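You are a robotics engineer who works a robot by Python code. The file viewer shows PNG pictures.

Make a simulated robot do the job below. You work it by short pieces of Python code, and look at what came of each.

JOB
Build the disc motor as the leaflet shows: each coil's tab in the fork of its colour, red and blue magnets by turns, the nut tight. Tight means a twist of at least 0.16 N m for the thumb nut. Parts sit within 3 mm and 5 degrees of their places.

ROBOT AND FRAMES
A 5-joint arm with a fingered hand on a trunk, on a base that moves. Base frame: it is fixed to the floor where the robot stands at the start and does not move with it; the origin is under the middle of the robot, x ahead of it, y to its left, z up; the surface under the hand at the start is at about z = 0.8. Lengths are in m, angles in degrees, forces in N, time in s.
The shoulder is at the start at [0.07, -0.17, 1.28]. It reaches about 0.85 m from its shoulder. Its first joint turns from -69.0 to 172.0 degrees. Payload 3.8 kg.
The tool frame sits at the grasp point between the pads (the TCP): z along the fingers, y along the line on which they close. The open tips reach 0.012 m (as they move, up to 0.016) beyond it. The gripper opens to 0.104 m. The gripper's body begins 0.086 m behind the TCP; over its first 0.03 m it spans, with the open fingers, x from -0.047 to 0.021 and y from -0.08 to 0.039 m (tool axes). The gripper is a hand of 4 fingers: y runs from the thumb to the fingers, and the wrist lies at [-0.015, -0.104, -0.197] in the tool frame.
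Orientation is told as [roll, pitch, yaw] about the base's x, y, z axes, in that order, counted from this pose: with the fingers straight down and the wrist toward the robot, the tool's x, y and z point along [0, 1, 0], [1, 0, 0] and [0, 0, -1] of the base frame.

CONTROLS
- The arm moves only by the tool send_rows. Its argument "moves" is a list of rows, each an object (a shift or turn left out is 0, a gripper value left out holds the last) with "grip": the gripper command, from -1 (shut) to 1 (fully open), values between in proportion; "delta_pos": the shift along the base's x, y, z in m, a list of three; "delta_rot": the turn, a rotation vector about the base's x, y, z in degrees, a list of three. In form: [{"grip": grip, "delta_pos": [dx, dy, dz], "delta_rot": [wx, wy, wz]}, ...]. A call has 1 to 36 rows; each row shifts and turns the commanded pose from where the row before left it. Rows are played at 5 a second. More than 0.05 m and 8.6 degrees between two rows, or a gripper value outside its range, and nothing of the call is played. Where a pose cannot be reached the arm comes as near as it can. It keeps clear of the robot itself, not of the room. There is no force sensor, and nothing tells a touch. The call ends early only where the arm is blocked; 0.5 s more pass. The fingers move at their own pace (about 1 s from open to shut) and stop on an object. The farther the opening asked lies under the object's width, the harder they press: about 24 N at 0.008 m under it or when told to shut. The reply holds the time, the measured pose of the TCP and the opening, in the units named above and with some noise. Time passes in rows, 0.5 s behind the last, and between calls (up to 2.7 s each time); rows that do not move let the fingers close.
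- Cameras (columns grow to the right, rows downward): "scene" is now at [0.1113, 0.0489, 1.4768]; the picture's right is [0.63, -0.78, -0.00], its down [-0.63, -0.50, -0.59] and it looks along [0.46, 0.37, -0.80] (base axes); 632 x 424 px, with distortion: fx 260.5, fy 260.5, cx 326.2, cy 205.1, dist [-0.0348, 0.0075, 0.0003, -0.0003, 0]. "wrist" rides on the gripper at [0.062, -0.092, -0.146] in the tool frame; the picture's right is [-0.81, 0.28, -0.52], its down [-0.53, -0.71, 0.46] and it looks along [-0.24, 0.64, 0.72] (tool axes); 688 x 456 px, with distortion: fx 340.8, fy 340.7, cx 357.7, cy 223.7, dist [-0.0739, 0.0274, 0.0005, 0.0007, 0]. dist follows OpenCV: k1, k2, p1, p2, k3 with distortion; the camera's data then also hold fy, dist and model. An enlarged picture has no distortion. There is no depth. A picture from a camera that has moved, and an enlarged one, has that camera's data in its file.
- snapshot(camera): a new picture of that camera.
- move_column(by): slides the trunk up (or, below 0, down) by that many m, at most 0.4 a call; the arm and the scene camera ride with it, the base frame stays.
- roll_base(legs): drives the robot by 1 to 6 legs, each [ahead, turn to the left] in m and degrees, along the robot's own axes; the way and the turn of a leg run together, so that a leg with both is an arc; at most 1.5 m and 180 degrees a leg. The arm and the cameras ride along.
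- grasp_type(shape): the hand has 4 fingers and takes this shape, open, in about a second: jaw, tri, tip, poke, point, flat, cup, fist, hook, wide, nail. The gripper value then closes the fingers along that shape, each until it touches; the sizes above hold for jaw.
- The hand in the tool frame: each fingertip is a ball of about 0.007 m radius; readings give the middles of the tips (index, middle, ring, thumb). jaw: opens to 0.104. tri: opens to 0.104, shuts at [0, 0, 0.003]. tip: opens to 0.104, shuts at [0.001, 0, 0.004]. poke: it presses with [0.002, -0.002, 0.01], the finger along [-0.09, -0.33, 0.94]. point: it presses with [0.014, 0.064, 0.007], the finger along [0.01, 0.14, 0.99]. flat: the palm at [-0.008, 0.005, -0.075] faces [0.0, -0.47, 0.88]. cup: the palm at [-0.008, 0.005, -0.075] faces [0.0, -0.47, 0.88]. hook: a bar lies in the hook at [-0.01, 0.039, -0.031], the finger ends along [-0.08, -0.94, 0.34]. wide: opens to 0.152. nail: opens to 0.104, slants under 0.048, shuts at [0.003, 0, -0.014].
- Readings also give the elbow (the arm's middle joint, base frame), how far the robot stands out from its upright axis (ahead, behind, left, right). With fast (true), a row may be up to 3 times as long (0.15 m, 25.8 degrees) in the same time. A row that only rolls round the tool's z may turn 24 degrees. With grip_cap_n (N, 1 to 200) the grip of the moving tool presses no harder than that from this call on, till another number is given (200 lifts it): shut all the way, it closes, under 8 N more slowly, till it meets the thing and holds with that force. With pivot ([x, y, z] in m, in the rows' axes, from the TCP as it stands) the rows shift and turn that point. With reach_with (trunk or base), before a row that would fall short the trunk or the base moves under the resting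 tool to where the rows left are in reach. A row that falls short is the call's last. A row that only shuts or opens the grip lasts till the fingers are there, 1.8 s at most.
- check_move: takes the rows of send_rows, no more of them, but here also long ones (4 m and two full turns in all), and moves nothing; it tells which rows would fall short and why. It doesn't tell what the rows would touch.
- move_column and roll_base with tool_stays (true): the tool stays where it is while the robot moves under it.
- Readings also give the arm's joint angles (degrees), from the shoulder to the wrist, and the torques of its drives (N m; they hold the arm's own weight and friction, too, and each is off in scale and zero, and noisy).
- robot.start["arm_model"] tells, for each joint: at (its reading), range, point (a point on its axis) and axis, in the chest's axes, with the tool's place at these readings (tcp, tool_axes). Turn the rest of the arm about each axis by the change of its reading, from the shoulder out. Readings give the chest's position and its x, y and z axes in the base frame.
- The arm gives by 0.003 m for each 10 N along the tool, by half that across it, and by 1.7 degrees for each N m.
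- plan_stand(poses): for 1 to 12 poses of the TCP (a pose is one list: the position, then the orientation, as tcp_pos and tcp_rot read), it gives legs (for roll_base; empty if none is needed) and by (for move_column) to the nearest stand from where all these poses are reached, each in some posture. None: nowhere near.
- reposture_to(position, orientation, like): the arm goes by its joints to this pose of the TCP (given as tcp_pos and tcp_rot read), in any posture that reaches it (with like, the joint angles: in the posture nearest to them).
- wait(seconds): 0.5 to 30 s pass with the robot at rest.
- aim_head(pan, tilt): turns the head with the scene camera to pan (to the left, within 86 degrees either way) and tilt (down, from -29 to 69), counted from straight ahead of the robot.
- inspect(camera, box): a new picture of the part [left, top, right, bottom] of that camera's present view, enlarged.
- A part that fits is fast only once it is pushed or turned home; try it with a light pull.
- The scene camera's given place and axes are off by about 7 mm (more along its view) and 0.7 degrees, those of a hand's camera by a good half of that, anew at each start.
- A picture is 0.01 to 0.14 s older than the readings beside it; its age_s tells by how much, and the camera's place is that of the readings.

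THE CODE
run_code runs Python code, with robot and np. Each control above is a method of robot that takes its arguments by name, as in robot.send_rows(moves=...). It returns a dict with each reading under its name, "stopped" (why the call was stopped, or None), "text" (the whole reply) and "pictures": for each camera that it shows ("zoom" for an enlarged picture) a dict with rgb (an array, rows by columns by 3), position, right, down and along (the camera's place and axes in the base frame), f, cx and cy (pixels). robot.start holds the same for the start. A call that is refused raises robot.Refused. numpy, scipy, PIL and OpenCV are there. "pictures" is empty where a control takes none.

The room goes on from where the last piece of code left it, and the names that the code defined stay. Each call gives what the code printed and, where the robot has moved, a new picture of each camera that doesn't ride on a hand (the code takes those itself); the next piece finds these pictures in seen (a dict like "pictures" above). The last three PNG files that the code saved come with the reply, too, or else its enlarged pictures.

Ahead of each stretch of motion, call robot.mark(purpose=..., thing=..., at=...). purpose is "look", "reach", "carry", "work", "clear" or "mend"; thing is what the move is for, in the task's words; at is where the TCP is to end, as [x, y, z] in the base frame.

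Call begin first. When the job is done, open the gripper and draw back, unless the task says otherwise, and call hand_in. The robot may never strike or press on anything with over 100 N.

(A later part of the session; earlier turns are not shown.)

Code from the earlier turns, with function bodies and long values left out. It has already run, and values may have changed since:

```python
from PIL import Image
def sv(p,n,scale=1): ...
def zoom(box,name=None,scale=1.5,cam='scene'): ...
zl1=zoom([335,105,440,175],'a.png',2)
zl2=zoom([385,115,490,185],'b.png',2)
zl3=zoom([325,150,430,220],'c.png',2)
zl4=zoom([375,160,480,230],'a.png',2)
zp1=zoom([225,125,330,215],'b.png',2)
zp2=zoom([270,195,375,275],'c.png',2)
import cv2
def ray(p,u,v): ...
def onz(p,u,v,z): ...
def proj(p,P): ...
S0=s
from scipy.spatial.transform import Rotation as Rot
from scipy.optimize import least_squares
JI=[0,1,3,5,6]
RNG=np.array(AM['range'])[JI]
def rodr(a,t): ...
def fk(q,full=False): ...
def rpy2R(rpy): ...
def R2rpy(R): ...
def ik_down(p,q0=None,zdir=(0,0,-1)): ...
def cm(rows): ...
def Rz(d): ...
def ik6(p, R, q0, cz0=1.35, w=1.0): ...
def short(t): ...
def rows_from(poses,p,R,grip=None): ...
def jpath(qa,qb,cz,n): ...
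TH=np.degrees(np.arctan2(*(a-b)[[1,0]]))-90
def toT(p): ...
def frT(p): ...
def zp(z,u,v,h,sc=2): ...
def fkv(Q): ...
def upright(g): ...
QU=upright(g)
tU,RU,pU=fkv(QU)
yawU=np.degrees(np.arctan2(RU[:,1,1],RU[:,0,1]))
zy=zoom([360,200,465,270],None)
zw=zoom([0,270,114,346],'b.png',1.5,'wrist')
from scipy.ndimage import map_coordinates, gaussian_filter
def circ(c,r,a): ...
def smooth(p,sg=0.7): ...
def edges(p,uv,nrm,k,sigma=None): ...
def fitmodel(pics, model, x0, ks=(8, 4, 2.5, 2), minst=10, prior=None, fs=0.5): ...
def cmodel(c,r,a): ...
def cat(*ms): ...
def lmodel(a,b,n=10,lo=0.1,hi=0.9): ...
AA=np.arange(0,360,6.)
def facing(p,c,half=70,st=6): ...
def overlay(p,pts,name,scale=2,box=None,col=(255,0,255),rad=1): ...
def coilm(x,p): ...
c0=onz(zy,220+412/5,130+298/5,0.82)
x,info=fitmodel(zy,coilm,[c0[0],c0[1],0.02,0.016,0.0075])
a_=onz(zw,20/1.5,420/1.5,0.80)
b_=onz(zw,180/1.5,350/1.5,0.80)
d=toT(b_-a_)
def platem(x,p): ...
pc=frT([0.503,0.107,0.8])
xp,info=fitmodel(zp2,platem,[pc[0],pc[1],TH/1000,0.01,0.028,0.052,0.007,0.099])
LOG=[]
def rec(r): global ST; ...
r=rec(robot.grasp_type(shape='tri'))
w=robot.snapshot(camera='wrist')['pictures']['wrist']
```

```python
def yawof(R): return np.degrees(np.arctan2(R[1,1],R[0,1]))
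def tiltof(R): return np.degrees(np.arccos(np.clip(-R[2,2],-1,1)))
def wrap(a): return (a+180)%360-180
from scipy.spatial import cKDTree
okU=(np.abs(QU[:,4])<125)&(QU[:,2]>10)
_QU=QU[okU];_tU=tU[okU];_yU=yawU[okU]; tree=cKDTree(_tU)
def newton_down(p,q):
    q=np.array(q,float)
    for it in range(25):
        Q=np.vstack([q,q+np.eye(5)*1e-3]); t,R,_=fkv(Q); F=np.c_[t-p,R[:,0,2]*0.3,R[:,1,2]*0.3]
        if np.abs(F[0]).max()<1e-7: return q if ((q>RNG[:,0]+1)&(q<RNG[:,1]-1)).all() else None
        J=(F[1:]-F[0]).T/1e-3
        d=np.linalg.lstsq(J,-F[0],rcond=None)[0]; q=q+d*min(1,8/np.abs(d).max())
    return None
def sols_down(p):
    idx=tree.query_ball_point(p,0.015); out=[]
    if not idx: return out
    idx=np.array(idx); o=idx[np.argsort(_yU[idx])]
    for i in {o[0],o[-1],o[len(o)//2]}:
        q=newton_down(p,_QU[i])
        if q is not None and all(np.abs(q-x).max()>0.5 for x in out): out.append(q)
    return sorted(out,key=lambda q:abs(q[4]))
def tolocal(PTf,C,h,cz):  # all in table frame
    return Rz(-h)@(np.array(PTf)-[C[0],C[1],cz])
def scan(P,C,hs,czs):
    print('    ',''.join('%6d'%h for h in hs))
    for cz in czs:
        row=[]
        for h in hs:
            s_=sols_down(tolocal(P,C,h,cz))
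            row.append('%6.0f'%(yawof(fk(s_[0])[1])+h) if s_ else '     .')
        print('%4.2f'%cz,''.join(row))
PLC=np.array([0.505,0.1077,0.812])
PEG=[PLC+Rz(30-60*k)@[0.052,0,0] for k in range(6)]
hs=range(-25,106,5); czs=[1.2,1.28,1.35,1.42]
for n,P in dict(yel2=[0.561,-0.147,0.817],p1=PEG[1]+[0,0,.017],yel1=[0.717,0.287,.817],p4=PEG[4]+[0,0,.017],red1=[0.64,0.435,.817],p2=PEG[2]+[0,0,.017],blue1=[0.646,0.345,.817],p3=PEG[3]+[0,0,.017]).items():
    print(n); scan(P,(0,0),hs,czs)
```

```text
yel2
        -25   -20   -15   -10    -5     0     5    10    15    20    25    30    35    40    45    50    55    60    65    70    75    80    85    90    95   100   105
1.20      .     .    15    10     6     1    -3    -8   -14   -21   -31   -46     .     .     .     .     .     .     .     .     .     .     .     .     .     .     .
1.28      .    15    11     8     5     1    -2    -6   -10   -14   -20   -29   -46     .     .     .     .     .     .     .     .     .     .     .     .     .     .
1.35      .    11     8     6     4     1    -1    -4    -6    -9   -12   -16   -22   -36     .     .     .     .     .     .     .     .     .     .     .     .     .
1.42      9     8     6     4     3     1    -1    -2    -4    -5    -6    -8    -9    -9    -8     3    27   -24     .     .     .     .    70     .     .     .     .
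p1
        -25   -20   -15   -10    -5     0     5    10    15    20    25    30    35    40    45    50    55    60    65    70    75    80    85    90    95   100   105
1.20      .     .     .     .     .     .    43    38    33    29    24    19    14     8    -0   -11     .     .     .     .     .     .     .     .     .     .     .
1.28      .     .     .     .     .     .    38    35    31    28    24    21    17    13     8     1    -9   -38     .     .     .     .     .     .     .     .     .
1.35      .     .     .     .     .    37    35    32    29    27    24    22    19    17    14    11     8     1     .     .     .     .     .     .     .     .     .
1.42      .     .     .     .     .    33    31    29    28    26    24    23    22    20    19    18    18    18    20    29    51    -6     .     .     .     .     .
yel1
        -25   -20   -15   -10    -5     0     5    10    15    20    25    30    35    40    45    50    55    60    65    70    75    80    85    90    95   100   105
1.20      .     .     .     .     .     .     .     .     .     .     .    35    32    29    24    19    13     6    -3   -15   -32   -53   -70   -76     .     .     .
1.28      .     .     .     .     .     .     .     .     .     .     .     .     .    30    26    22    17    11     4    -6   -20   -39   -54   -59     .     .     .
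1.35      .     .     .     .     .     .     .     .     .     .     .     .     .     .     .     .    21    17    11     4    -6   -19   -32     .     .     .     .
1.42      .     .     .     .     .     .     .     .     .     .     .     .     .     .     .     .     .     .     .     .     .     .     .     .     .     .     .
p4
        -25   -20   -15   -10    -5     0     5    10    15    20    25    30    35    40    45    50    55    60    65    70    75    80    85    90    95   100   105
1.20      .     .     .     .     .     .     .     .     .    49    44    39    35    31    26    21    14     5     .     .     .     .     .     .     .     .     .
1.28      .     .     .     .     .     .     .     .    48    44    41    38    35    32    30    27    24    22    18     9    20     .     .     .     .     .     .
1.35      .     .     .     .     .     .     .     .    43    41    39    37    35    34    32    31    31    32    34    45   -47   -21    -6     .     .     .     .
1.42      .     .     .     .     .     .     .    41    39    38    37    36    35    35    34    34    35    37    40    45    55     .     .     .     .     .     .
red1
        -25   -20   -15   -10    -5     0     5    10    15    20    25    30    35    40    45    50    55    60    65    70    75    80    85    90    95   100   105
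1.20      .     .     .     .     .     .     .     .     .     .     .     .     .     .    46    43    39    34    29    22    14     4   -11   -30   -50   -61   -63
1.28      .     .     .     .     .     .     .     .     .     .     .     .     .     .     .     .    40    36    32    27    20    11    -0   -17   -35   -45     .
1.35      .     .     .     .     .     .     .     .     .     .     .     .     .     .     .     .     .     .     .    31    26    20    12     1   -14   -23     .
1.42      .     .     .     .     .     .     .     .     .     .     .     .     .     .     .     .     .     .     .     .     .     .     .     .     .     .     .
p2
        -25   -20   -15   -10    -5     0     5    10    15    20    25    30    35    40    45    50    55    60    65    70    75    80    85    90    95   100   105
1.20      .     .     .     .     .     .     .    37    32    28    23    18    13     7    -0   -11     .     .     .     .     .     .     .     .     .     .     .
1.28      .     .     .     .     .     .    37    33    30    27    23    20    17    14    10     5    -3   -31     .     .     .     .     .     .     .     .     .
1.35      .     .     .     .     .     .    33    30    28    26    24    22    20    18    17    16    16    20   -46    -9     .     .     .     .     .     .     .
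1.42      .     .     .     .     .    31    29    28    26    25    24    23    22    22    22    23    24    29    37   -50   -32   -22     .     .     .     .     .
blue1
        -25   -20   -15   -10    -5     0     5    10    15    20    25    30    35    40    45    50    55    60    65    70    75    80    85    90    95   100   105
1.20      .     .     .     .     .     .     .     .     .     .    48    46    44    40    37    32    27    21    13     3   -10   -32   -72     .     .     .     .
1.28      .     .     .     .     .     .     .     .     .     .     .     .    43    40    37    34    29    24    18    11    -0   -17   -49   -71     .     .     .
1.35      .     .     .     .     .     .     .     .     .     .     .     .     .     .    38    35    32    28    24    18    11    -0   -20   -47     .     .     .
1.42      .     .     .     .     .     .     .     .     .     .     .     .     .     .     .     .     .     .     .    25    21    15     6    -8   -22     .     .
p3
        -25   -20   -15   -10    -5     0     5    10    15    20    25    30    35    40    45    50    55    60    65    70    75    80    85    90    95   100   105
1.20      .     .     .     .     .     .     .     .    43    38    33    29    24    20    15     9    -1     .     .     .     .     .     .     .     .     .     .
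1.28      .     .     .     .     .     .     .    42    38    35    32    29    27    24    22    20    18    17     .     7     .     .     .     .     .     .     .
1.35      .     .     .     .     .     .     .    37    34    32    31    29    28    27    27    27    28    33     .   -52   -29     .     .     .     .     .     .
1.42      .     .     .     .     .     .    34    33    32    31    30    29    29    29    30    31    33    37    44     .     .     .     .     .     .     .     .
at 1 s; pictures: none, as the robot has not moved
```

```python
def chest():
    A=np.array(ST['chest axes']).T; u_,_,v_=np.linalg.svd(A); return np.array(ST['chest position']),u_@v_
def qnow(): return np.array(ST['joint angles'])[JI]
def meas(): return np.array(ST['tcp_pos']),rpy2R(ST['tcp_rot'])
def fkw(q,ch=None):
    Pc,Rc=ch or chest(); t,R=fk(q); return Pc+Rc@t,Rc@R
def solve(p,q0,yaw=None,wy=0.0,zdir=np.array([0,0,-1.]),wt=1.0,ch=None,Rw=None,wq=1e-4):
    Pc,Rc=ch or chest(); q=np.array(q0,float); qs=q.copy()
    lo=RNG[:,0]+[1,1,3,1.0,2];hi=RNG[:,1]-[1,1,1,1,2]
    def F(Q):
        t,R,_=fkv(Q); t=t@Rc.T+Pc; R=Rc@R
        if Rw is not None:
            E=R@Rw.T; e=0.5*np.stack([E[:,2,1]-E[:,1,2],E[:,0,2]-E[:,2,0],E[:,1,0]-E[:,0,1]],1)*57.3*[wt,wt,wy]
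        else:
            e=(R[:,:,2]-zdir)*57.3*wt
            if yaw is not None: e=np.c_[e,wy*wrap(np.degrees(np.arctan2(R[:,1,1],R[:,0,1]))-yaw)]
        return np.c_[(t-p)*1e4,e,wq*(Q-qs)]
    def fun(q): return F(q[None])[0]
    def jac(q):
        f=F(np.vstack([q,q+np.eye(5)*1e-4])); return (f[1:]-f[0]).T/1e-4
    r=least_squares(fun,np.clip(q,lo+1e-3,hi-1e-3),jac=jac,bounds=(lo,hi),max_nfev=200,xtol=1e-7,ftol=1e-9)
    return r.x
def curve(pts,rad=0.04,step=0.035,acc=0.012,end=0.006):
    pts=[np.array(p,float) for p in pts]; dense=[pts[0]]
    for i in range(1,len(pts)-1):
        a,b,c=pts[i-1],pts[i],pts[i+1]; la=np.linalg.norm(a-b);lc=np.linalg.norm(c-b)
        if la<1e-6 or lc<1e-6: continue
        ra=min(rad,la*(0.5 if i>1 else 0.6));rc=min(rad,lc*(0.5 if i<len(pts)-2 else 0.6))
        A=b+(a-b)/la*ra;C=b+(c-b)/lc*rc
        for s_ in np.linspace(0,1,12): dense.append((1-s_)**2*A+2*s_*(1-s_)*b+s_*s_*C)
    dense.append(pts[-1]); dense=np.array(dense); S=np.r_[0,np.cumsum(np.linalg.norm(np.diff(dense,axis=0),axis=1))]; L=S[-1]
    for n in range(1,200):
        k=np.arange(n); v=np.minimum(step,np.minimum(end+acc*k,end+acc*(n-1-k)))
        if v.sum()>=L: break
    s_=np.cumsum(v)/v.sum()*L
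    return np.stack([np.interp(s_,S,dense[:,j]) for j in range(3)],1),s_/max(L,1e-9)
def gw(wd): return float(np.clip(wd/0.104*2-1,-1,1))
CMD=None; QC=None
def resync():
    global CMD,QC
    CMD=meas(); QC=solve(CMD[0],qnow(),Rw=CMD[1],wy=1.0)
def plan(pts,qend=None,yaw=None,wy=0.3,ch=None,start=None,**kw):
    p0,q=(CMD[0],QC) if start is None else start
    P,s_=curve([p0]+list(pts),**kw); Q=[]
    y0=yawof(fkw(q,ch)[1]); z0=fkw(q,ch)[1][:,2]
    if qend is not None: yaw=yawof(fkw(qend,ch)[1])
    for p,s in zip(P,s_):
        if yaw is None: q=solve(p,q,ch=ch)
        else: q=solve(p,q,yaw=y0+wrap(yaw-y0)*s,wy=wy,ch=ch)
        Q.append(q)
    Q=np.array(Q); err=max(np.linalg.norm(fkw(q,ch)[0]-p) for q,p in zip(Q,P))
    if err>5e-4: print('PLAN position error',err)
    return Q
def desc(Q,ch=None):
    for q in Q:
        p,R=fkw(q,ch); print(toT(p).round(4),'yaw %.1f tilt %.1f'%(yawof(R)-TH,tiltof(R)),q.round(1))
def mkrows(Q,grips=None):
    # subdivide in joint space where a step is too long
    Q=list(Q); G=list(grips) if grips is not None else [None]*len(Q); rows=[];qs=[]; p,R=CMD; qp=QC
    for q,g_ in zip(Q,G):
        p1,R1=fkw(q); n=int(max(1,np.ceil(np.linalg.norm(p1-p)/0.048),np.ceil(np.degrees(Rot.from_matrix(R1@R.T).magnitude())/8.0)))
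        for k in range(1,n+1):
            qq=qp+(q-qp)*k/n; p1,R1=fkw(qq); row=rows_from([(p1,R1)],p,R)[0]
            if g_ is not None: row['grip']=float(g_)
            rows.append(row);qs.append(qq); p,R=p1,R1
        qp=q
    return rows,qs
def status():
    p,R=meas(); e=(p-CMD[0])*1000; er=Rot.from_matrix(R@CMD[1].T).as_rotvec(degrees=True)
    print('t=%.1f T'%ST['clock'],toT(p).round(4),'yaw %.1f tilt %.2f'%(yawof(R)-TH,tiltof(R)),'err mm',toT(e).round(2),'deg',toT(er).round(2),'w',ST['gripper_width'],'q',qnow(),'cz',ST['chest position'][2],'tq',np.array(ST['joint torques'])[JI],'stopped',ST['stopped'])
def run(Q,grips=None,check=True,**kw):
    global CMD,QC
    rows,qs=mkrows(Q,grips)
    for i in range(0,len(rows),36):
        if check:
            t=robot.check_move(moves=rows[i:i+36])['text']
            if 'every row is in reach' not in t: print('CHECK:',short(t)); raise RuntimeError('not in reach')
        r=rec(robot.send_rows(moves=rows[i:i+36],**kw)); QC=qs[min(i+35,len(rows)-1)]; CMD=fkw(QC)
        if r['stopped']: status(); print(r['text']); resync(); raise RuntimeError('stopped')
    status(); return r
def heading():
    Rc=chest()[1]; return np.degrees(np.arctan2(Rc[1,0],Rc[0,0]))-TH
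def base(legs):
    r=rec(robot.roll_base(legs=[[float(a),float(b)] for a,b in legs])); resync(); print('base',toT(chest()[0]).round(4),'h %.2f'%heading(),r['robot x, y, heading'],r['stopped'],'t',r['clock']); return r
def column(to):
    r=rec(robot.move_column(by=float(to-ST['chest position'][2]))); resync(); print('cz',ST['chest position'],r['stopped'],'t',r['clock']); return r
resync()
base([[0,-8-heading()]])
status()
Y2=frT([0.561,-0.147,0.80])
Q=plan([Y2+frT([-0.01,-0.01,0.17]),Y2+[0,0,0.075]]); desc(Q)
r=run(Q,np.linspace(1,gw(0.058),len(Q)))
print(r['text'])
w1=robot.snapshot(camera='wrist')['pictures']['wrist']; sv(w1,'w.png',1.5)
```

```text
base [-1.4000e-03 -1.0000e-03  1.2799e+00] h -7.83 [-0.0013, -0.0011, 16.6] None t 2.4
t=2.4 T [ 0.6071 -0.2377  1.1523] yaw -7.7 tilt 0.20 err mm [0. 0. 0.] deg [0. 0. 0.] w 0.102 q [ 5.620e+01 -3.000e-01  9.530e+01 -1.144e+02  1.000e-01] cz 1.2799 tq [16.28 -0.42  4.29  0.74  0.13] stopped None
[ 0.6056 -0.2355  1.1473] yaw -6.9 tilt 0.1 [  55.2   -0.5   95.8 -114.    -0.6]
[ 0.601  -0.2288  1.1323] yaw -5.8 tilt 0.0 [  52.7   -1.2   97.7 -113.4   -1.3]
[ 0.5932 -0.2177  1.1072] yaw -3.8 tilt 0.0 [  48.5   -2.4  100.4 -111.9   -2.7]
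[ 0.5842 -0.2048  1.078 ] yaw -1.4 tilt 0.0 [  43.6   -3.9  103.  -109.8   -4.7]
[ 0.5753 -0.1919  1.0488] yaw 1.2 tilt 0.0 [  38.8   -5.4  105.  -107.1   -7. ]
[ 0.5663 -0.1789  1.0196] yaw 3.8 tilt 0.0 [  34.1   -6.9  106.3 -104.    -9.6]
[ 0.5579 -0.1665  0.99  ] yaw 6.2 tilt 0.0 [  29.6   -8.4  106.8 -100.4  -12.2]
[ 0.5541 -0.1573  0.9584] yaw 7.7 tilt 0.0 [ 25.8  -9.4 105.6 -95.5 -14.2]
[ 0.5557 -0.1523  0.9257] yaw 8.2 tilt 0.0 [ 22.9  -9.8 102.4 -89.6 -15.1]
[ 0.5586 -0.1494  0.8975] yaw 8.1 tilt 0.0 [ 21.2  -9.8  98.9 -84.3 -15.4]
[ 0.5604 -0.1476  0.8806] yaw 8.1 tilt 0.0 [ 20.3  -9.8  96.5 -81.1 -15.5]
[ 0.561 -0.147  0.875] yaw 8.1 tilt 0.0 [ 20.   -9.8  95.7 -80.  -15.5]
t=5.3 T [ 0.5628 -0.1468  0.8754] yaw 8.1 tilt 0.22 err mm [0.61 0.5  1.07] deg [0.1  0.2  0.03] w 0.0565 q [ 20.1  -9.8  95.7 -80.2 -15.6] cz 1.2793 tq [11.18 -2.6   6.11  0.66  0.04] stopped None
clock: 5.3
tcp_pos: [0.573, 0.1001, 0.8754]
tcp_rot: [0.1, 0.2, 32.6]
gripper_width: 0.0565
shape: tri
fingertips: [[0.008, 0.036, 0.0046], [-0.0088, 0.0349, 0.0042], [-0.025, -0.0069, -0.0563], [-0.0001, -0.0357, 0.0026]]
joint angles: [20.1, -9.8, 0.0, 95.7, 0.0, -80.2, -15.6]
joint torques: [11.18, -2.6, 0.38, 6.11, -0.04, 0.66, 0.04]
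elbow: [0.2353, -0.0469, 0.9767]
joints allow a turn about the tool's z of: [0.0, 0.0]
trunk travel left (down, up): [-0.732, 0.208]
robot x, y, heading: [-0.0013, -0.0011, 16.6]
stands out: [0.647, 0.272, 0.309, 0.309]
chest position: [0.0004, -0.0007, 1.2793]
chest axes: [[0.958, 0.2868, -0.0001], [-0.2868, 0.958, 0.0001], [0.0001, -0.0001, 1.0]]
head pan, tilt: [38.7, 53.6]
at 5 s; pictures: scene, w.png
```

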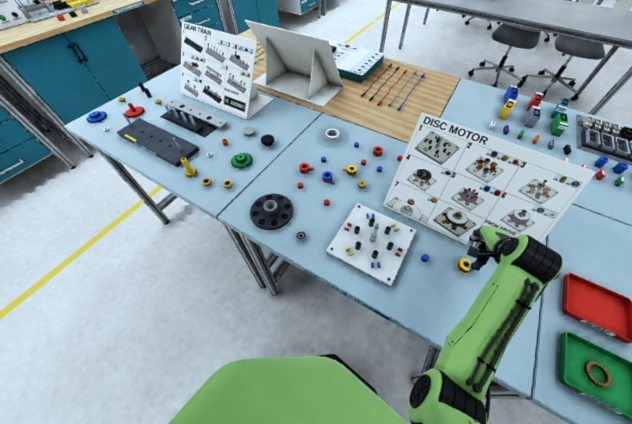

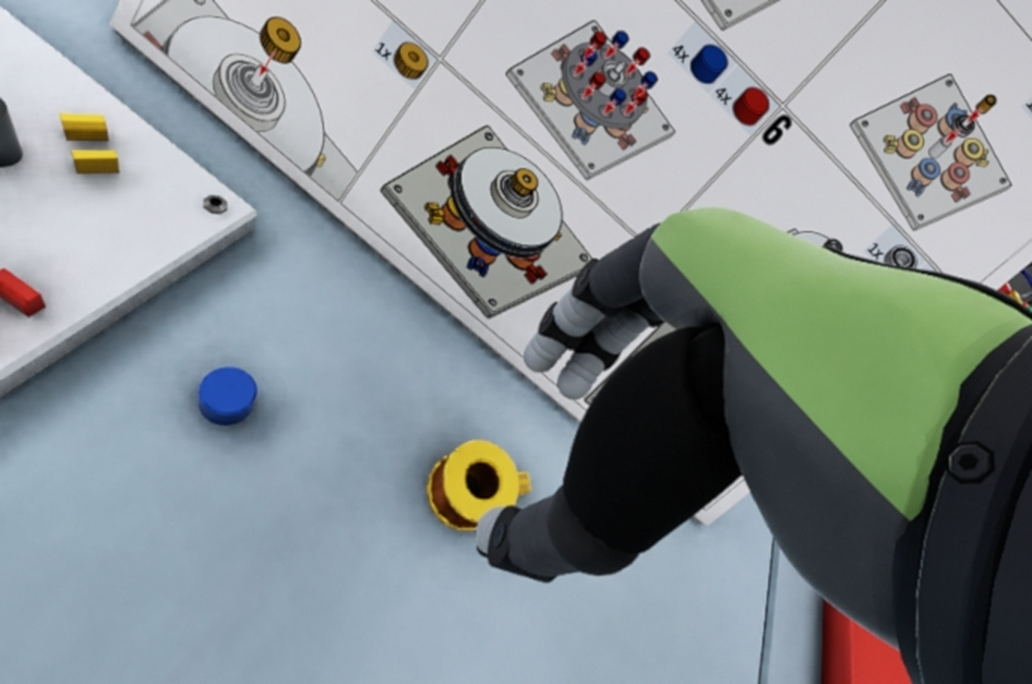

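```python
CAL={'scene':np.zeros(6),'wrist':np.zeros(6)}
def corr(p,cam=None,e=None):
    cam=cam or p['cam']; e=CAL[cam] if e is None else e; raw=p.get('raw',p)
    R=np.c_[raw['right'],raw['down'],raw['along']]; u_,_,v_=np.linalg.svd(R); R=u_@v_
    q=dict(p); q['raw']={k:raw[k] for k in ('position','right','down','along')}; q['cam']=cam
    q['position']=np.array(raw['position'])+R@e[:3]; R2=R@Rot.from_rotvec(e[3:]).as_matrix()
    q['right'],q['down'],q['along']=R2.T; return q
def snap(cam): 
    p=corr(robot.snapshot(camera=cam)['pictures'][cam],cam); p['pose']=len(LOG)-1; return p
SZ={'scene':(632,424),'wrist':(688,456)}
def zat(full,P,k=6):
    cam=full['cam'];W,H=SZ[cam]; u,v=proj(full,P); w_,h_=W/k,H/k
    if not(0<u<W and 0<v<H) or (np.array(P)-full['position'])@full['along']<0: return None
    x0=np.clip(u-w_/2,0,W-w_);y0=np.clip(v-h_/2,0,H-h_)
    z=corr(robot.inspect(camera=cam,box=[int(x0),int(y0),int(x0+w_),int(y0+h_)])['pictures']['zoom'],cam); z['pose']=len(LOG)-1; return z
def tips():
    p,R=meas(); return p+np.array(ST['fingertips'])@R.T
def ball(p,c,r=0.007,n=24):
    d=c-p['position'];d/=np.linalg.norm(d);e1=np.cross(d,p['down']);e1/=np.linalg.norm(e1);e2=np.cross(d,e1);a=np.linspace(0,2*np.pi,n,endpoint=False)[:,None]
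    return c+r*(np.cos(a)*e1+np.sin(a)*e2)
W=snap('wrist');S=snap('scene')
tp=tips()
zf=zat(W,(tp[0]+tp[1])/2); overlay(zf,np.vstack([ball(zf,tp[0]),ball(zf,tp[1])]),'a.png',1.5)
zc=zat(W,Y2+[0,0,0.015]); overlay(zc,np.vstack([ball(zc,tp[3]),circ(Y2+[0,0,.02],.0178,AA)]),'b.png',1.5)
zs=zat(S,Y2+[0,0,0.05]); overlay(zs,np.vstack([ball(zs,tp[0]),ball(zs,tp[1]),ball(zs,tp[3]),circ(Y2+[0,0,.02],.0178,AA)]),'c.png',1.5)
print(W['raw'],zf['raw'],zc['raw'])
```

```text
{'position': array([0.4612, 0.1019, 1.0222]), 'right': array([ 0.669 , -0.5345,  0.5166]), 'down': array([-0.3147, -0.8333, -0.4546]), 'along': array([ 0.6734,  0.1415, -0.7256])} {'position': array([0.4612, 0.1019, 1.0222]), 'right': array([ 0.669 , -0.5345,  0.5166]), 'down': array([-0.3147, -0.8333, -0.4546]), 'along': array([ 0.6734,  0.1415, -0.7256])} {'position': array([0.4612, 0.1019, 1.0222]), 'right': array([ 0.669 , -0.5345,  0.5166]), 'down': array([-0.3147, -0.8333, -0.4546]), 'along': array([ 0.6734,  0.1415, -0.7256])}
at 5 s; pictures: a.png, b.png, c.png
```

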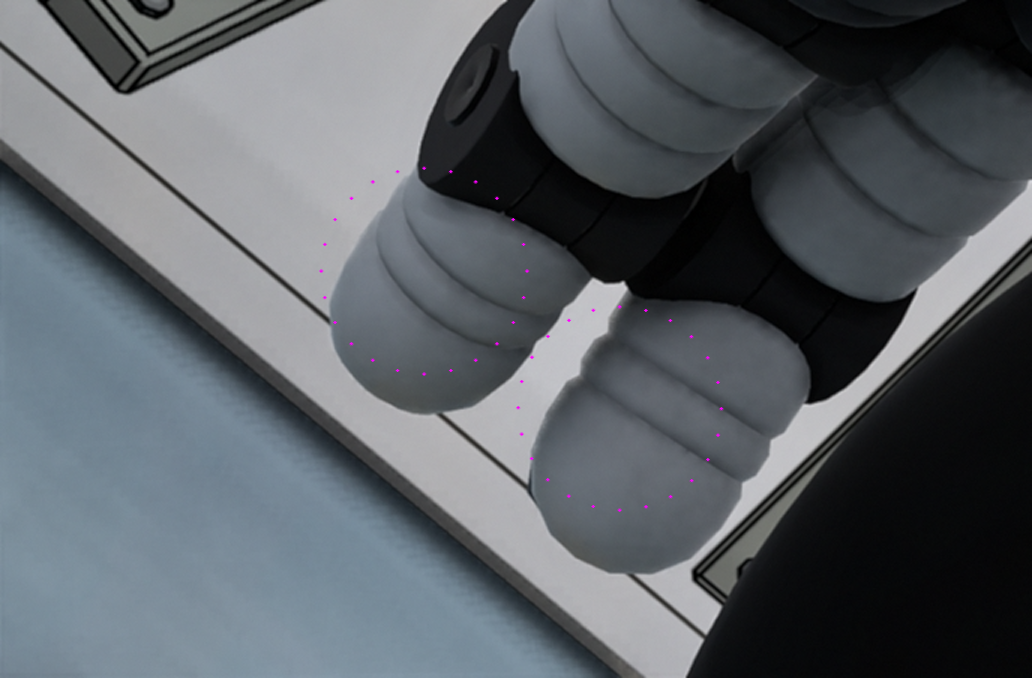

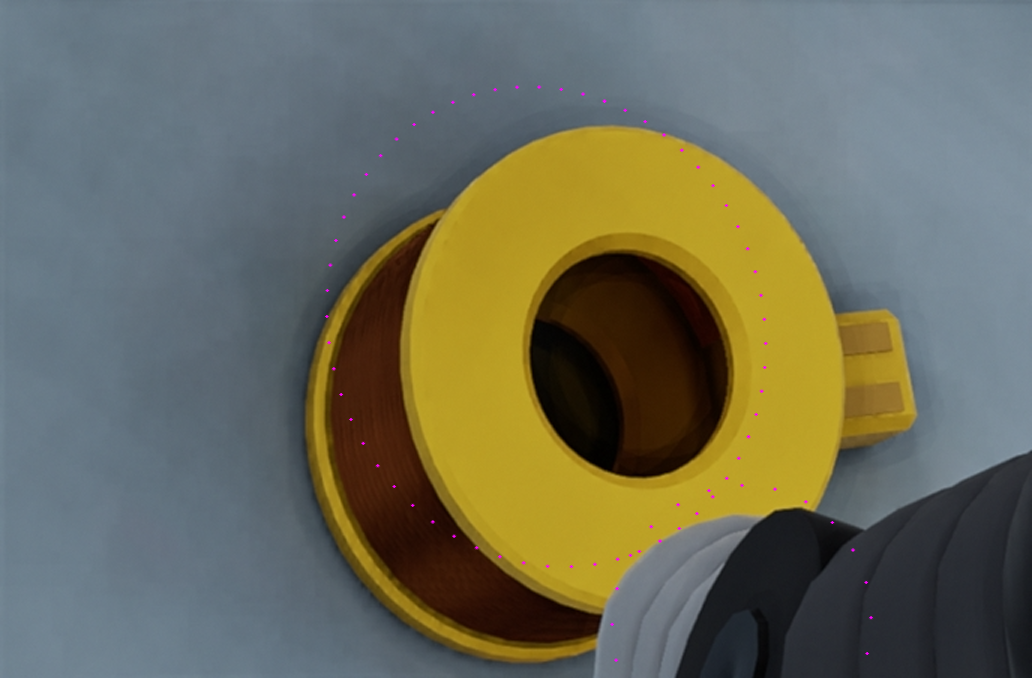

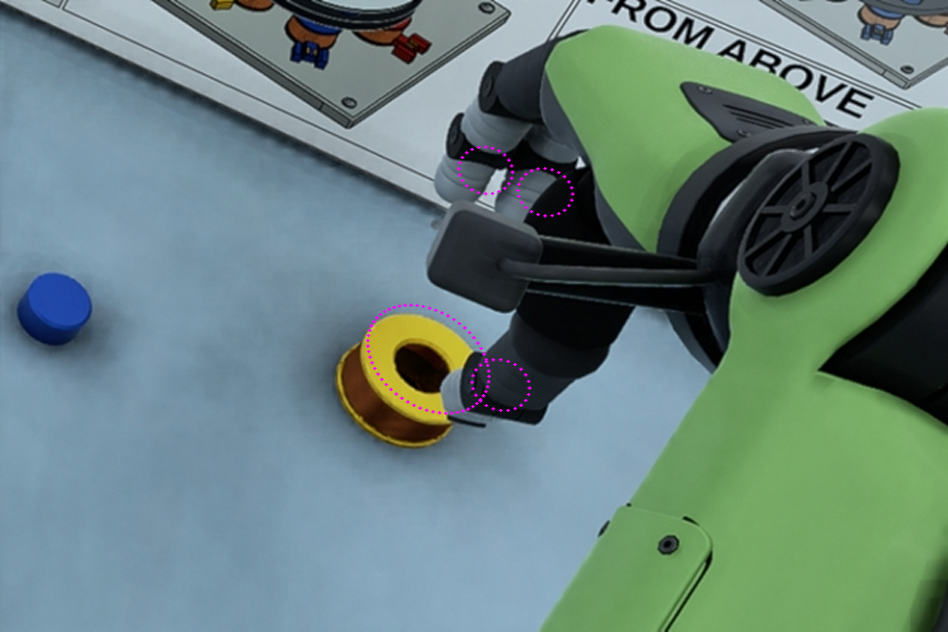

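```python
def tag(p,cam,pose): q=corr(p,cam); q['pose']=pose; return q
S0c=tag(S0,'scene',0); W0=tag(w,'wrist',0)
S0z=[tag(z,'scene',0) for z in (zl1,zl2,zl3,zl4)]
LO=frT([0.634,0.132,0.8]); LU=frT([0,-1,0]); LV=frT([0.166,0,0.255]); LV/=np.linalg.norm(LV)
RES=0.0004
gu,gv=np.meshgrid(np.arange(-0.02,0.44,RES),np.arange(0.33,-0.02,-RES)); LG=LO+gu[...,None]*LU+gv[...,None]*LV
def rect(p,G=LG):
    F=G.reshape(-1,3); uv=proj(p,F).reshape(*G.shape[:2],2).astype(np.float32)
    d=(F-p['position']); fr=((d@p['along'])>0.35*np.linalg.norm(d,axis=1)).reshape(G.shape[:2])
    g=cv2.cvtColor(np.ascontiguousarray(p['rgb']),cv2.COLOR_RGB2GRAY)
    im=cv2.remap(g,uv[...,0],uv[...,1],cv2.INTER_CUBIC)
    m=fr&(uv[...,0]>2)&(uv[...,0]<g.shape[1]-3)&(uv[...,1]>2)&(uv[...,1]<g.shape[0]-3)
    return im*m,m,uv
REF=np.zeros(LG.shape[:2],np.uint8); RM=np.zeros(LG.shape[:2],bool)
for z in S0z:
    im,m,_=rect(z); REF[m&~RM]=im[m&~RM]; RM|=m
inl=(gu>0.012)&(gu<0.405)&(gv>0.012)&(gv<0.29)&(cv2.erode(RM.astype(np.uint8),np.ones((45,45)))>0)
KP=cv2.goodFeaturesToTrack(cv2.GaussianBlur(REF,(0,0),2),250,0.03,25,mask=inl.astype(np.uint8),blockSize=15)[:,0].astype(int)
print(len(KP))
KRAY=np.array([ray(S0c,*proj(S0c,LG[v,u]))[1] for u,v in KP])@np.c_[S0c['right'],S0c['down'],S0c['along']]  # in camera axes
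def leafmatch(p,srch=40,hw=20,thr=0.8):
    im,m,uv=rect(p); out={}
    im=cv2.GaussianBlur(im,(0,0),1.0); ref=cv2.GaussianBlur(REF,(0,0),1.0)
    for i,(u,v) in enumerate(KP):
        a,b,c,d=max(0,v-hw-srch),v+hw+srch+1,max(0,u-hw-srch),u+hw+srch+1
        if not m[v,u]: continue
        r=cv2.matchTemplate(im[a:b,c:d],ref[v-hw:v+hw+1,u-hw:u+hw+1],cv2.TM_CCOEFF_NORMED); _,mx,_,(x,y)=cv2.minMaxLoc(r)
        if mx<thr or x==0 or y==0 or x==r.shape[1]-1 or y==r.shape[0]-1: continue
        dx=0.5*(r[y,x-1]-r[y,x+1])/(r[y,x-1]-2*r[y,x]+r[y,x+1]);dy=0.5*(r[y-1,x]-r[y+1,x])/(r[y-1,x]-2*r[y,x]+r[y+1,x])
        X,Y=c+x+dx+hw,a+y+dy+hw
        if not m[int(Y)-hw:int(Y)+hw,int(X)-hw:int(X)+hw].all(): continue
        out[i]=np.array([map_coordinates(uv[...,k],[[Y],[X]],order=1)[0] for k in range(2)])
    return out
OBS=[]  # (cam,pose,raw camera,normalised xy,kind,key,sigma)
def addobs(p,uv,kind,key,sg):
    d=ray(p,*uv)[1]; c=np.array([d@p['right'],d@p['down'],d@p['along']])
    OBS.append(dict(cam=p['cam'],pose=p['pose'],raw=p['raw'],xy=c[:2]/c[2],kind=kind,key=key,sg=sg))
def addleaf(p,sg,**k):
    mm=leafmatch(p,**k)
    for i,uv in mm.items(): addobs(p,uv,'leaf',i,sg)
    return len(mm)
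print('W0',addleaf(W0,0.002),'W1',addleaf(W,0.002))
for (a_,b_) in [(0.08,0.08),(0.1,0.22),(0.3,0.2),(0.25,0.1)]:
    z=zat(S,LO+a_*LU+b_*LV,5); print('S1',addleaf(z,0.001))
Image.fromarray(np.hstack([REF,rect(W)[0]])).resize((1400,533)).save('a.png')
```

```text
208
W0 53 W1 70
S1 72
S1 91
S1 97
S1 93
at 5 s; pictures: a.png
```

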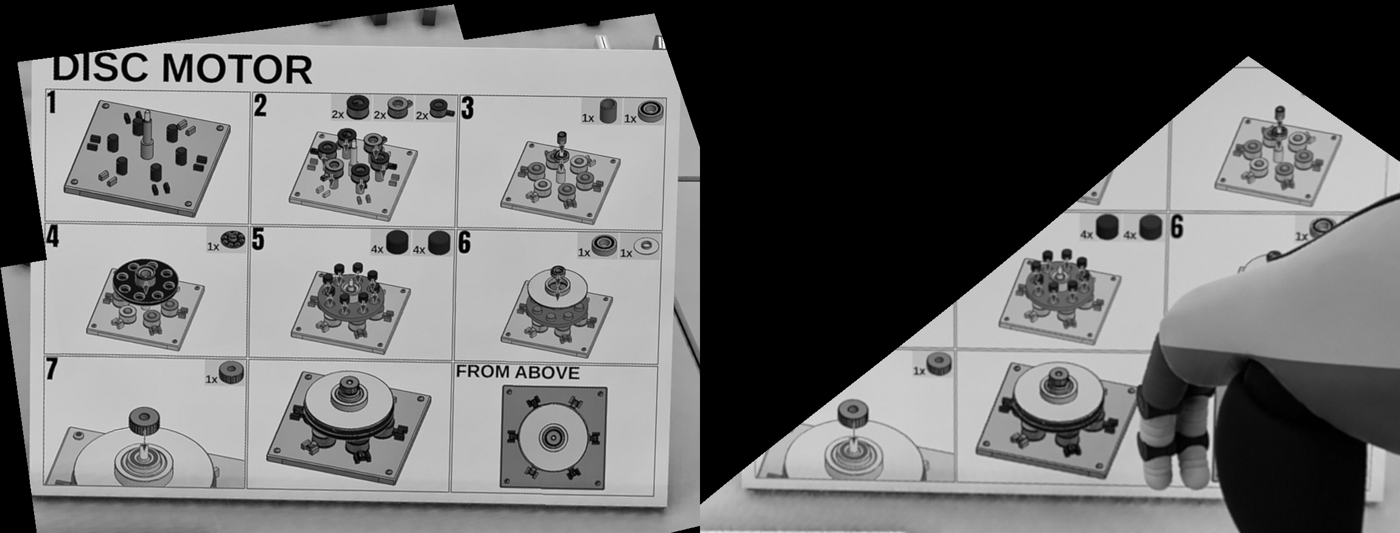

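```python
def chroma(p):
    im=p['rgb'].astype(float); t=np.median(im.reshape(-1,3),0); t/=np.linalg.norm(t)
    q=dict(p); c=im-(im@t)[...,None]*t; q['_sm']=np.stack([gaussian_filter(c[...,k],0.7) for k in range(3)],-1); q['outer']=True; return q
_edges=edges
def edges(p,uv,nrm,k,sigma=None):
    if not p.get('outer'): return _edges(p,uv,nrm,k,sigma)
    im=smooth(p); t=np.arange(-k-1,k+1.01,0.25)
    X=uv[:,None,0]+nrm[:,None,0]*t; Y=uv[:,None,1]+nrm[:,None,1]*t
    pr=np.linalg.norm(np.stack([map_coordinates(im[...,c],[Y,X],order=1,mode='nearest') for c in range(3)],-1),axis=2)
    gr=pr[:,:-6]-pr[:,6:]; tt=t[3:-3]; off=np.zeros(len(uv));st=np.zeros(len(uv))
    for j in range(len(uv)):
        g_=gr[j]; pk=[i for i in range(1,len(g_)-1) if g_[i]>=g_[i-1] and g_[i]>=g_[i+1] and g_[i]>max(6,0.45*g_.max())]
        if not pk: continue
        i=pk[-1];lo=max(0,i-5);hi=min(len(tt),i+6);w_=np.clip(g_[lo:hi]-0.6*g_[i],0,None); off[j]=w_@tt[lo:hi]/w_.sum(); st[j]=g_[i]*1.5
    H,W_=im.shape[:2]; ins=(uv[:,0]>k)&(uv[:,0]<W_-1-k)&(uv[:,1]>k)&(uv[:,1]<H-1-k)
    return off,st*ins
def sil(p,c,r,h,st=5,half=80):
    c=np.array(c); return cat(cmodel(c+[0,0,h],r,facing(p,c,half,st)+180),cmodel(c,r,facing(p,c,half,st)))
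def coarse(p,A,B,rng):
    uv=proj(p,A);tg=proj(p,B)-uv;tg/=np.linalg.norm(tg,axis=1)[:,None];nr=np.c_[-tg[:,1],tg[:,0]]
    sg=max(1.5,rng/20); im=smooth(p)
    if p.get('outer'): im=np.sqrt(np.linalg.norm(im,axis=2)+10)[...,None]
    gx=np.stack([gaussian_filter(im[...,c],sg,order=(0,1)) for c in range(im.shape[2])],-1);gy=np.stack([gaussian_filter(im[...,c],sg,order=(1,0)) for c in range(im.shape[2])],-1)
    s_=np.arange(-rng,rng+0.1,max(1,sg/1.5)); D=np.array(np.meshgrid(s_,s_)).reshape(2,-1).T
    X=np.clip(np.round(uv[None,:,0]+D[:,:1]).astype(int),0,im.shape[1]-1);Y=np.clip(np.round(uv[None,:,1]+D[:,1:]).astype(int),0,im.shape[0]-1)
    g_=gx[Y,X]*nr[None,:,:1]+gy[Y,X]*nr[None,:,1:]
    sc=np.sqrt(np.clip(-g_[...,0],0,None) if p.get('outer') else np.linalg.norm(g_,axis=2)).sum(1)
    return D[sc.argmax()],sg
def findcyl(p,c,r,h,col=True,rng=0.008,free=True):
    pp=chroma(p) if col else p; c=np.array(c,float); mid=c+[0,0,h/2]
    ppm=p['f']/((c-p['position'])@p['along'])
    d,sg=coarse(pp,*sil(p,c,r,h),rng*ppm); c1=onz(p,*(proj(p,mid)+d),mid[2])
    ks=(max(4,0.0015*ppm),max(3,0.0007*ppm),max(2.5,0.0004*ppm))
    m=lambda x,p_: sil(p_,[x[0],x[1],c[2]],x[2],x[3])
    wgt=0.3 if free else 50
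    x,info=fitmodel(pp,m,[c1[0],c1[1],r,h],ks=ks,prior=lambda x: np.array([x[2]-r,x[3]-h])*ppm*wgt)
    info['pts']=m(x,p)[0]
    return np.array([x[0],x[1],c[2]]),x[2],x[3],info
def montage(items,name,n=4,sz=300):
    ims=[cv2.resize(overlay(p,pts,None,box='auto',rad=3),(sz,sz),interpolation=cv2.INTER_AREA) for p,pts in items]
    while len(ims)%n: ims.append(np.zeros((sz,sz,3),np.uint8))
    Image.fromarray(np.vstack([np.hstack(ims[i:i+n]) for i in range(0,len(ims),n)])).save(name)
MAG=(0.0095,0.012);COIL=(0.0178,0.02)
OBJ={}
for n,(x,y) in dict(mb1=(.718,.403),mb2=(.852,.335),mb3=(.778,.205),mr1=(.57,.405),mr2=(.554,.291),mr3=(.78,.27)).items(): OBJ[n]=[frT([x,y,0.8]),*MAG]
OBJ['mb4']=[onz(zp2,1173/2,425/2,0.806)-[0,0,.006],*MAG]
for n,(x,y) in dict(red1=(.64,.435),blue1=(.646,.345),yel1=(.717,.287),red2=(.856,.249),yel2=(.561,-.147)).items(): OBJ[n]=[frT([x,y,0.8]),*COIL]
def observe(p,n,items=None,sg=None,rng=0.008,add=True,free=True):
    c,r,h=OBJ[n]; c1,r1,h1,info=findcyl(p,c,r,h,rng=rng,free=free,col=not n.startswith('peg'))
    print(n,p['cam'],toT(c1).round(4),'d',toT((c1-c)*1000).round(1)[:2],'r %.2f h %.2f'%(r1*1e3,h1*1e3),{k:v for k,v in info.items() if k!='pts'})
    if items is not None: items.append((p,info['pts']))
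    if add and info['inl']>0.6: addobs(p,proj(p,c1+[0,0,h1/2]),'obj',n,sg or (0.0004 if p['cam']=='scene' else 0.0008))
    return c1
it=[]
z_=tag(zp1,'scene',0)
for n in ['mb1','mb2','mb3','mr1','mr2','mr3','red1','blue1','yel1','red2']: observe(z_,n,it)
z_=tag(zy,'scene',0)
for n in ['mb4','yel2']: observe(z_,n,it)
for n in ['mb1','mb2','mb3','mr1','mr2','mr3','red1','blue1','yel1','red2','mb4']: observe(zat(S,OBJ[n][0]),n,it)
for n in ['mb4','yel2']: observe(zat(W,OBJ[n][0]+[0,0,.01]),n,it)
montage(it,'a.png',7,200)
```

```text
mb1 scene [0.719  0.4046 0.8   ] d [1.  1.6] r 9.60 h 12.03 {'med': 0.05, 'n': 68, 'inl': 1.0}
mb2 scene [0.8539 0.336  0.8   ] d [1.9 1. ] r 9.48 h 12.19 {'med': 0.06, 'n': 68, 'inl': 1.0}
mb3 scene [0.7798 0.2064 0.8   ] d [1.8 1.4] r 9.56 h 11.92 {'med': 0.04, 'n': 68, 'inl': 1.0}
mr1 scene [0.5708 0.4066 0.8   ] d [0.8 1.6] r 9.58 h 11.90 {'med': 0.05, 'n': 68, 'inl': 1.0}
mr2 scene [0.5542 0.2923 0.8   ] d [0.2 1.3] r 9.59 h 11.68 {'med': 0.06, 'n': 68, 'inl': 1.0}
mr3 scene [0.782  0.2708 0.8   ] d [2.  0.8] r 9.56 h 11.37 {'med': 0.06, 'n': 68, 'inl': 1.0}
red1 scene [0.6415 0.4373 0.8   ] d [1.5 2.3] r 17.95 h 19.80 {'med': 0.14, 'n': 68, 'inl': 1.0}
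blue1 scene [0.648  0.3456 0.8   ] d [2.  0.6] r 18.09 h 19.98 {'med': 0.14, 'n': 65, 'inl': 0.94}
yel1 scene [0.7194 0.2883 0.8   ] d [2.4 1.3] r 17.98 h 19.67 {'med': 0.07, 'n': 68, 'inl': 1.0}
red2 scene [0.8579 0.2497 0.8   ] d [1.9 0.7] r 17.84 h 19.94 {'med': 0.08, 'n': 68, 'inl': 1.0}
mb4 scene [ 0.5281 -0.0439  0.8   ] d [-0.1  0.5] r 9.76 h 11.77 {'med': 0.05, 'n': 68, 'inl': 1.0}
yel2 scene [ 0.5589 -0.1462  0.8   ] d [-2.1  0.8] r 17.91 h 19.56 {'med': 0.09, 'n': 68, 'inl': 1.0}
mb1 scene [0.7164 0.4032 0.8   ] d [-1.6  0.2] r 9.64 h 12.00 {'med': 0.04, 'n': 68, 'inl': 1.0}
mb2 scene [0.8507 0.3346 0.8   ] d [-1.3 -0.4] r 9.58 h 12.02 {'med': 0.05, 'n': 68, 'inl': 1.0}
mb3 scene [0.7771 0.2054 0.8   ] d [-0.9  0.4] r 9.65 h 11.87 {'med': 0.04, 'n': 68, 'inl': 1.0}
mr1 scene [0.5683 0.4051 0.8   ] d [-1.7  0.1] r 9.62 h 12.02 {'med': 0.04, 'n': 68, 'inl': 1.0}
mr2 scene [0.5518 0.2911 0.8   ] d [-2.2  0.1] r 9.68 h 11.91 {'med': 0.05, 'n': 68, 'inl': 1.0}
mr3 scene [0.7789 0.2695 0.8   ] d [-1.1 -0.5] r 9.67 h 11.58 {'med': 0.12, 'n': 68, 'inl': 1.0}
red1 scene [0.6391 0.4357 0.8   ] d [-0.9  0.7] r 17.87 h 19.88 {'med': 0.08, 'n': 68, 'inl': 1.0}
blue1 scene [0.6457 0.3446 0.8   ] d [-0.3 -0.4] r 17.95 h 20.01 {'med': 0.13, 'n': 64, 'inl': 0.95}
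yel1 scene [0.7168 0.287  0.8   ] d [-0.2 -0. ] r 17.88 h 19.87 {'med': 0.09, 'n': 68, 'inl': 1.0}
red2 scene [0.8551 0.2486 0.8   ] d [-0.9 -0.4] r 17.77 h 19.93 {'med': 0.09, 'n': 68, 'inl': 1.0}
mb4 scene [ 0.5265 -0.0444  0.8   ] d [-1.7  0. ] r 9.77 h 11.70 {'med': 0.05, 'n': 68, 'inl': 1.0}
mb4 wrist [ 0.5315 -0.0502  0.8   ] d [ 3.3 -5.8] r 10.00 h 11.98 {'med': 0.11, 'n': 66, 'inl': 0.98}
yel2 wrist [ 0.5618 -0.1538  0.8   ] d [ 0.8 -6.8] r 17.93 h 20.92 {'med': 0.16, 'n': 65, 'inl': 0.97}
at 5 s; pictures: a.png
```

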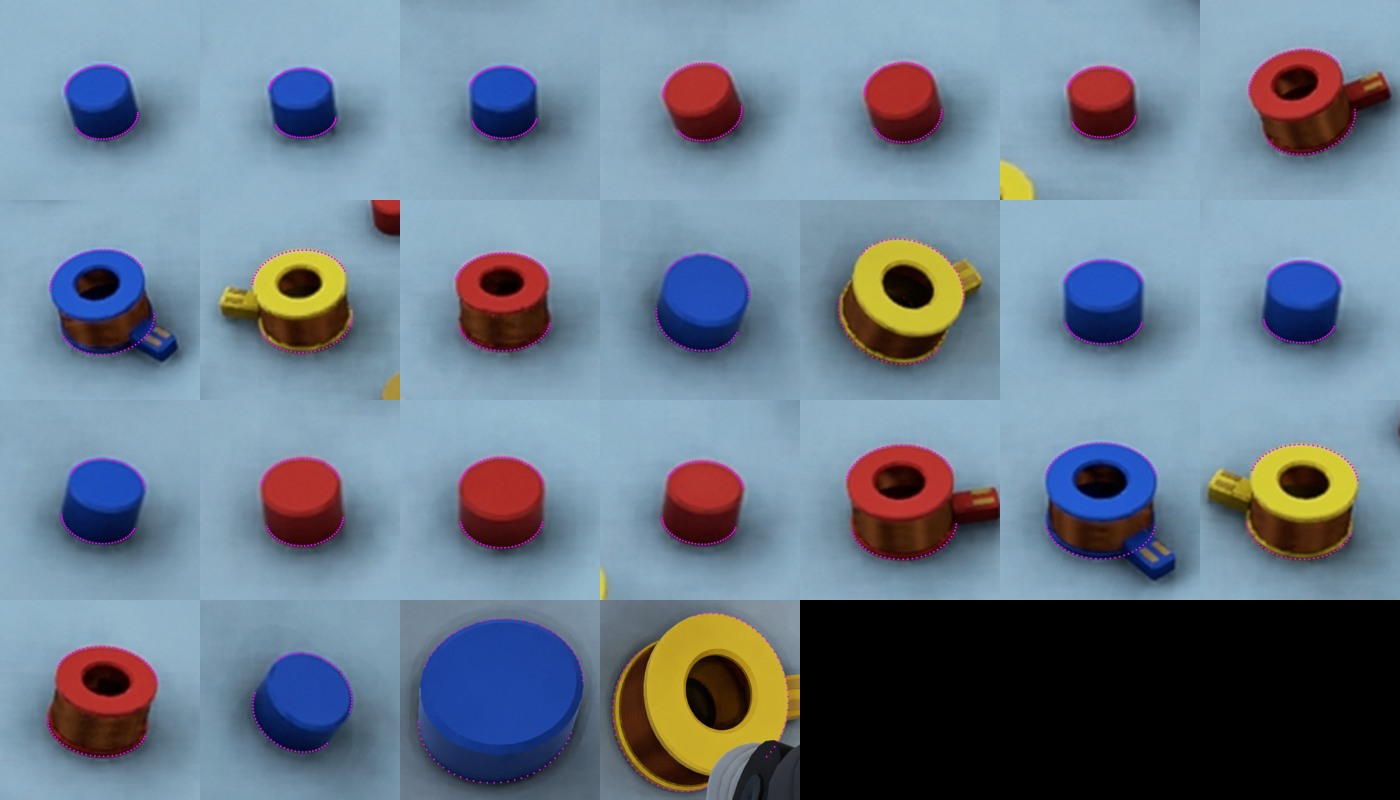

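```python
from scipy.sparse import lil_matrix
FIX={}
def addtip(p,i,uv,sg):
    key='tip%d_%d'%(i,p['pose']); FIX[key]=tips()[i]; addobs(p,uv,'fix',key,sg)
addtip(zf,0,(432/1.5,312/1.5),0.003); addtip(zf,1,(632/1.5,472/1.5),0.003)
addtip(zs,0,(461/1.5,180/1.5),0.002)
LN0=np.cross(LU,LV)
ZT=0.8; PN={}; LPL=np.zeros(3); FREEZ={}
def orth(raw):
    R=np.c_[raw['right'],raw['down'],raw['along']]; u_,_,v_=np.linalg.svd(R); return u_@v_
def BA(sp=0.0005,sr=0.1,verbose=True):
    global ZT,LPL
    poses=sorted({(o['cam'],o['pose']) for o in OBS}|{('scene',0)}); pi={k:i for i,k in enumerate(poses)}
    objs=sorted({o['key'] for o in OBS if o['kind']=='obj'}); oi={k:i for i,k in enumerate(objs)}
    raws={(o['cam'],o['pose']):o['raw'] for o in OBS}
    RR=np.array([orth(raws[k]) for k in poses]);PP=np.array([raws[k]['position'] for k in poses]); ci=np.array([0 if k[0]=='scene' else 1 for k in poses])
    ip=np.array([pi[(o['cam'],o['pose'])] for o in OBS]); xy=np.array([o['xy'] for o in OBS]); sg=np.array([o['sg'] for o in OBS])
    kl=np.array([o['kind']=='leaf' for o in OBS]);ko=np.array([o['kind']=='obj' for o in OBS]);kf=~kl&~ko
    il=[o['key'] for o in OBS if o['kind']=='leaf'];io=[oi[o['key']] for o in OBS if o['kind']=='obj'];Pf=np.array([FIX[o['key']] for o in OBS if o['kind']=='fix']).reshape(-1,3)
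    ho=np.array([OBJ[n][2]/2 for n in objs]); fz=np.array([n in FREEZ for n in objs]); npz=len(poses)
    def unpack(x): return x[:12].reshape(2,6),x[12],x[13:16],x[16:16+6*npz].reshape(-1,6),x[16+6*npz:].reshape(-1,3)
    def res(x):
        e,zt,lp,pn,ob=unpack(x); E=e[ci]+pn
        Pc=PP+np.einsum('nij,nj->ni',RR,E[:,:3]); Rc=RR@Rot.from_rotvec(E[:,3:]).as_matrix()
        X=np.zeros((len(OBS),3)); i0=pi[('scene',0)]
        n=LN0+lp[1]*LU+lp[2]*LV; D=KRAY@Rc[i0].T; KX=Pc[i0]+D*(((LO+lp[0]*LN0-Pc[i0])@n)/(D@n))[:,None]
        X[kl]=KX[il]; X[ko]=np.c_[ob[:,:2],zt+ob[:,2]+ho][io]; X[kf]=Pf
        c=np.einsum('nji,nj->ni',Rc[ip],X-Pc[ip]); r=(c[:,:2]/c[:,2:]-xy)/sg[:,None]
        rn=np.linalg.norm(r,axis=1,keepdims=True); r=r*np.sqrt(np.log1p(rn**2/4)*4)/(rn+1e-12)
        pr=np.r_[e[0,:3]/0.005,e[0,3:]/0.008,e[1,:3]/0.003,e[1,3:]/0.005,(zt-0.8)/0.01,(pn[:,:3]/sp).ravel(),(pn[:,3:]/np.radians(sr)).ravel(),ob[~fz,2]/1e-5,(ob[fz,2]-np.array([FREEZ[n] for n in objs if n in FREEZ]))/0.003]
        res.rn=rn[:,0]
        return np.r_[r.ravel(),pr]
    x0=np.r_[CAL['scene'],CAL['wrist'],ZT,LPL,np.array([PN.get(k,np.zeros(6)) for k in poses]).ravel(),np.array([[*OBJ[n][0][:2],OBJ[n][0][2]-ZT] for n in objs]).ravel()]
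    r=least_squares(res,x0,x_scale=1e-3,method='lm'); e,ZT,LPL,pn,ob=unpack(r.x); res(r.x)
    sd=np.sqrt(np.diag(np.linalg.inv(r.jac.T@r.jac)))
    CAL['scene'],CAL['wrist']=e[0].copy(),e[1].copy()
    for k in poses: PN[k]=pn[pi[k]]
    for n in OBJ:
        if n in oi: OBJ[n][0]=np.r_[ob[oi[n],:2],ZT+ob[oi[n],2]]
    f=lambda v: np.r_[v[:3]*1e3,np.degrees(v[3:])].round(2)
    print('scene',f(e[0]),'sd',f(sd[:6]));print('wrist',f(e[1]),'sd',f(sd[6:12]));print('ZT %.4f sd %.4f'%(ZT,sd[12]),LPL.round(4))
    if verbose:
        for k in poses:
            m=ip==pi[k]; print(k,f(PN[k]),[ (nm,int((m&kk).sum()),round(float(np.median(res.rn[m&kk])),2)) for nm,kk in (('leaf',kl),('obj',ko),('fix',kf)) if (m&kk).any()])
        for n in objs: print(n,toT(OBJ[n][0]).round(4),(sd[16+6*npz+3*oi[n]:][:2]*1e3).round(2),end='; ')
np.set_printoptions(suppress=True,linewidth=200)
BA()
```

```text
scene [ 1.51 -3.46 -3.65  0.07  0.22 -0.07] sd [1.8  2.38 2.21 0.17 0.15 0.18]
wrist [-0.5  -2.8   1.68 -0.   -0.09 -0.23] sd [0.86 0.98 2.33 0.19 0.14 0.16]
ZT 0.8004 sd 0.0023 [-0.0055 -0.0166 -0.0546]
('scene', 0) [ 0.09  0.03  0.11 -0.01 -0.01 -0.  ] [('obj', 12, 0.27)]
('scene', 3) [-0.08 -0.06 -0.14  0.01  0.02  0.  ] [('leaf', 353, 0.13), ('obj', 11, 0.23), ('fix', 1, 0.85)]
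('wrist', 0) [-0.08  0.09 -0.07 -0.01 -0.01 -0.02] [('leaf', 53, 0.16)]
('wrist', 3) [ 0.07 -0.17  0.12  0.01  0.   -0.01] [('leaf', 70, 0.23), ('obj', 2, 0.27), ('fix', 2, 1.21)]
blue1 [0.6542 0.3436 0.8004] [2.6  2.54]; mb1 [0.7257 0.4027 0.8004] [2.94 2.96]; mb2 [0.8619 0.3337 0.8004] [3.41 2.8 ]; mb3 [0.7874 0.2033 0.8004] [2.91 2.  ]; mb4 [ 0.5337 -0.0486  0.8004] [1.76 0.79]; mr1 [0.5761 0.4047 0.8004] [2.43 2.82]; mr2 [0.5595 0.2898 0.8004] [2.21 2.18]; mr3 [0.7891 0.268  0.8004] [3.01 2.31]; red1 [0.6475 0.4354 0.8004] [2.71 3.07]; red2 [0.8663 0.2469 0.8004] [3.32 2.36]; yel1 [0.7261 0.2857 0.8004] [2.78 2.31]; yel2 [ 0.5646 -0.1518  0.8004] [1.85 0.58];
at 5 s; pictures: none, as the robot has not moved
```

```python
def off(): return meas()[0]-CMD[0]
def rplan(pts,**kw):
    o=off(); return plan([np.array(p)-o for p in pts],**kw)
def grip(g_,cap=None,n=1):
    kw={} if cap is None else dict(grip_cap_n=cap)
    r=rec(robot.send_rows(moves=[{'grip':float(g_)}]*n,**kw)); status(); print('tips',np.array(r['fingertips'])[[0,1,3]].tolist()); return r
def ydir(): 
    y=CMD[1][:,1].copy(); y[2]=0; return y/np.linalg.norm(y)
UP=np.array([0,0,1.])
G=OBJ['yel2'][0]+UP*0.019-ydir()*0.0008
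robot.mark(purpose='reach',thing='yellow coil',at=G.round(4).tolist())
Q=rplan([G+UP*0.03,G],step=0.02,acc=0.006,end=0.004); run(Q)
W=snap('wrist'); z1=zat(W,OBJ['yel2'][0]+UP*.012,4); sv(z1,'a.png',1.3)
observe(z1,'yel2',add=True,free=False); print(addleaf(W,0.002))
```

```text
t=6.9 T [ 0.5635 -0.1526  0.8179] yaw 5.7 tilt 0.20 err mm [ 0.3  -0.16 -0.44] deg [-0.02  0.2  -0.13] w 0.0577 q [ 17.8  -8.6  87.7 -69.6 -13.6] cz 1.2793 tq [11.33 -2.59  6.19  0.76  0.07] stopped None
yel2 wrist [ 0.5646 -0.152   0.8004] d [ 0.1 -0.2] r 17.80 h 20.00 {'med': 0.39, 'n': 55, 'inl': 0.93}
34
at 7 s; pictures: scene, a.png
```

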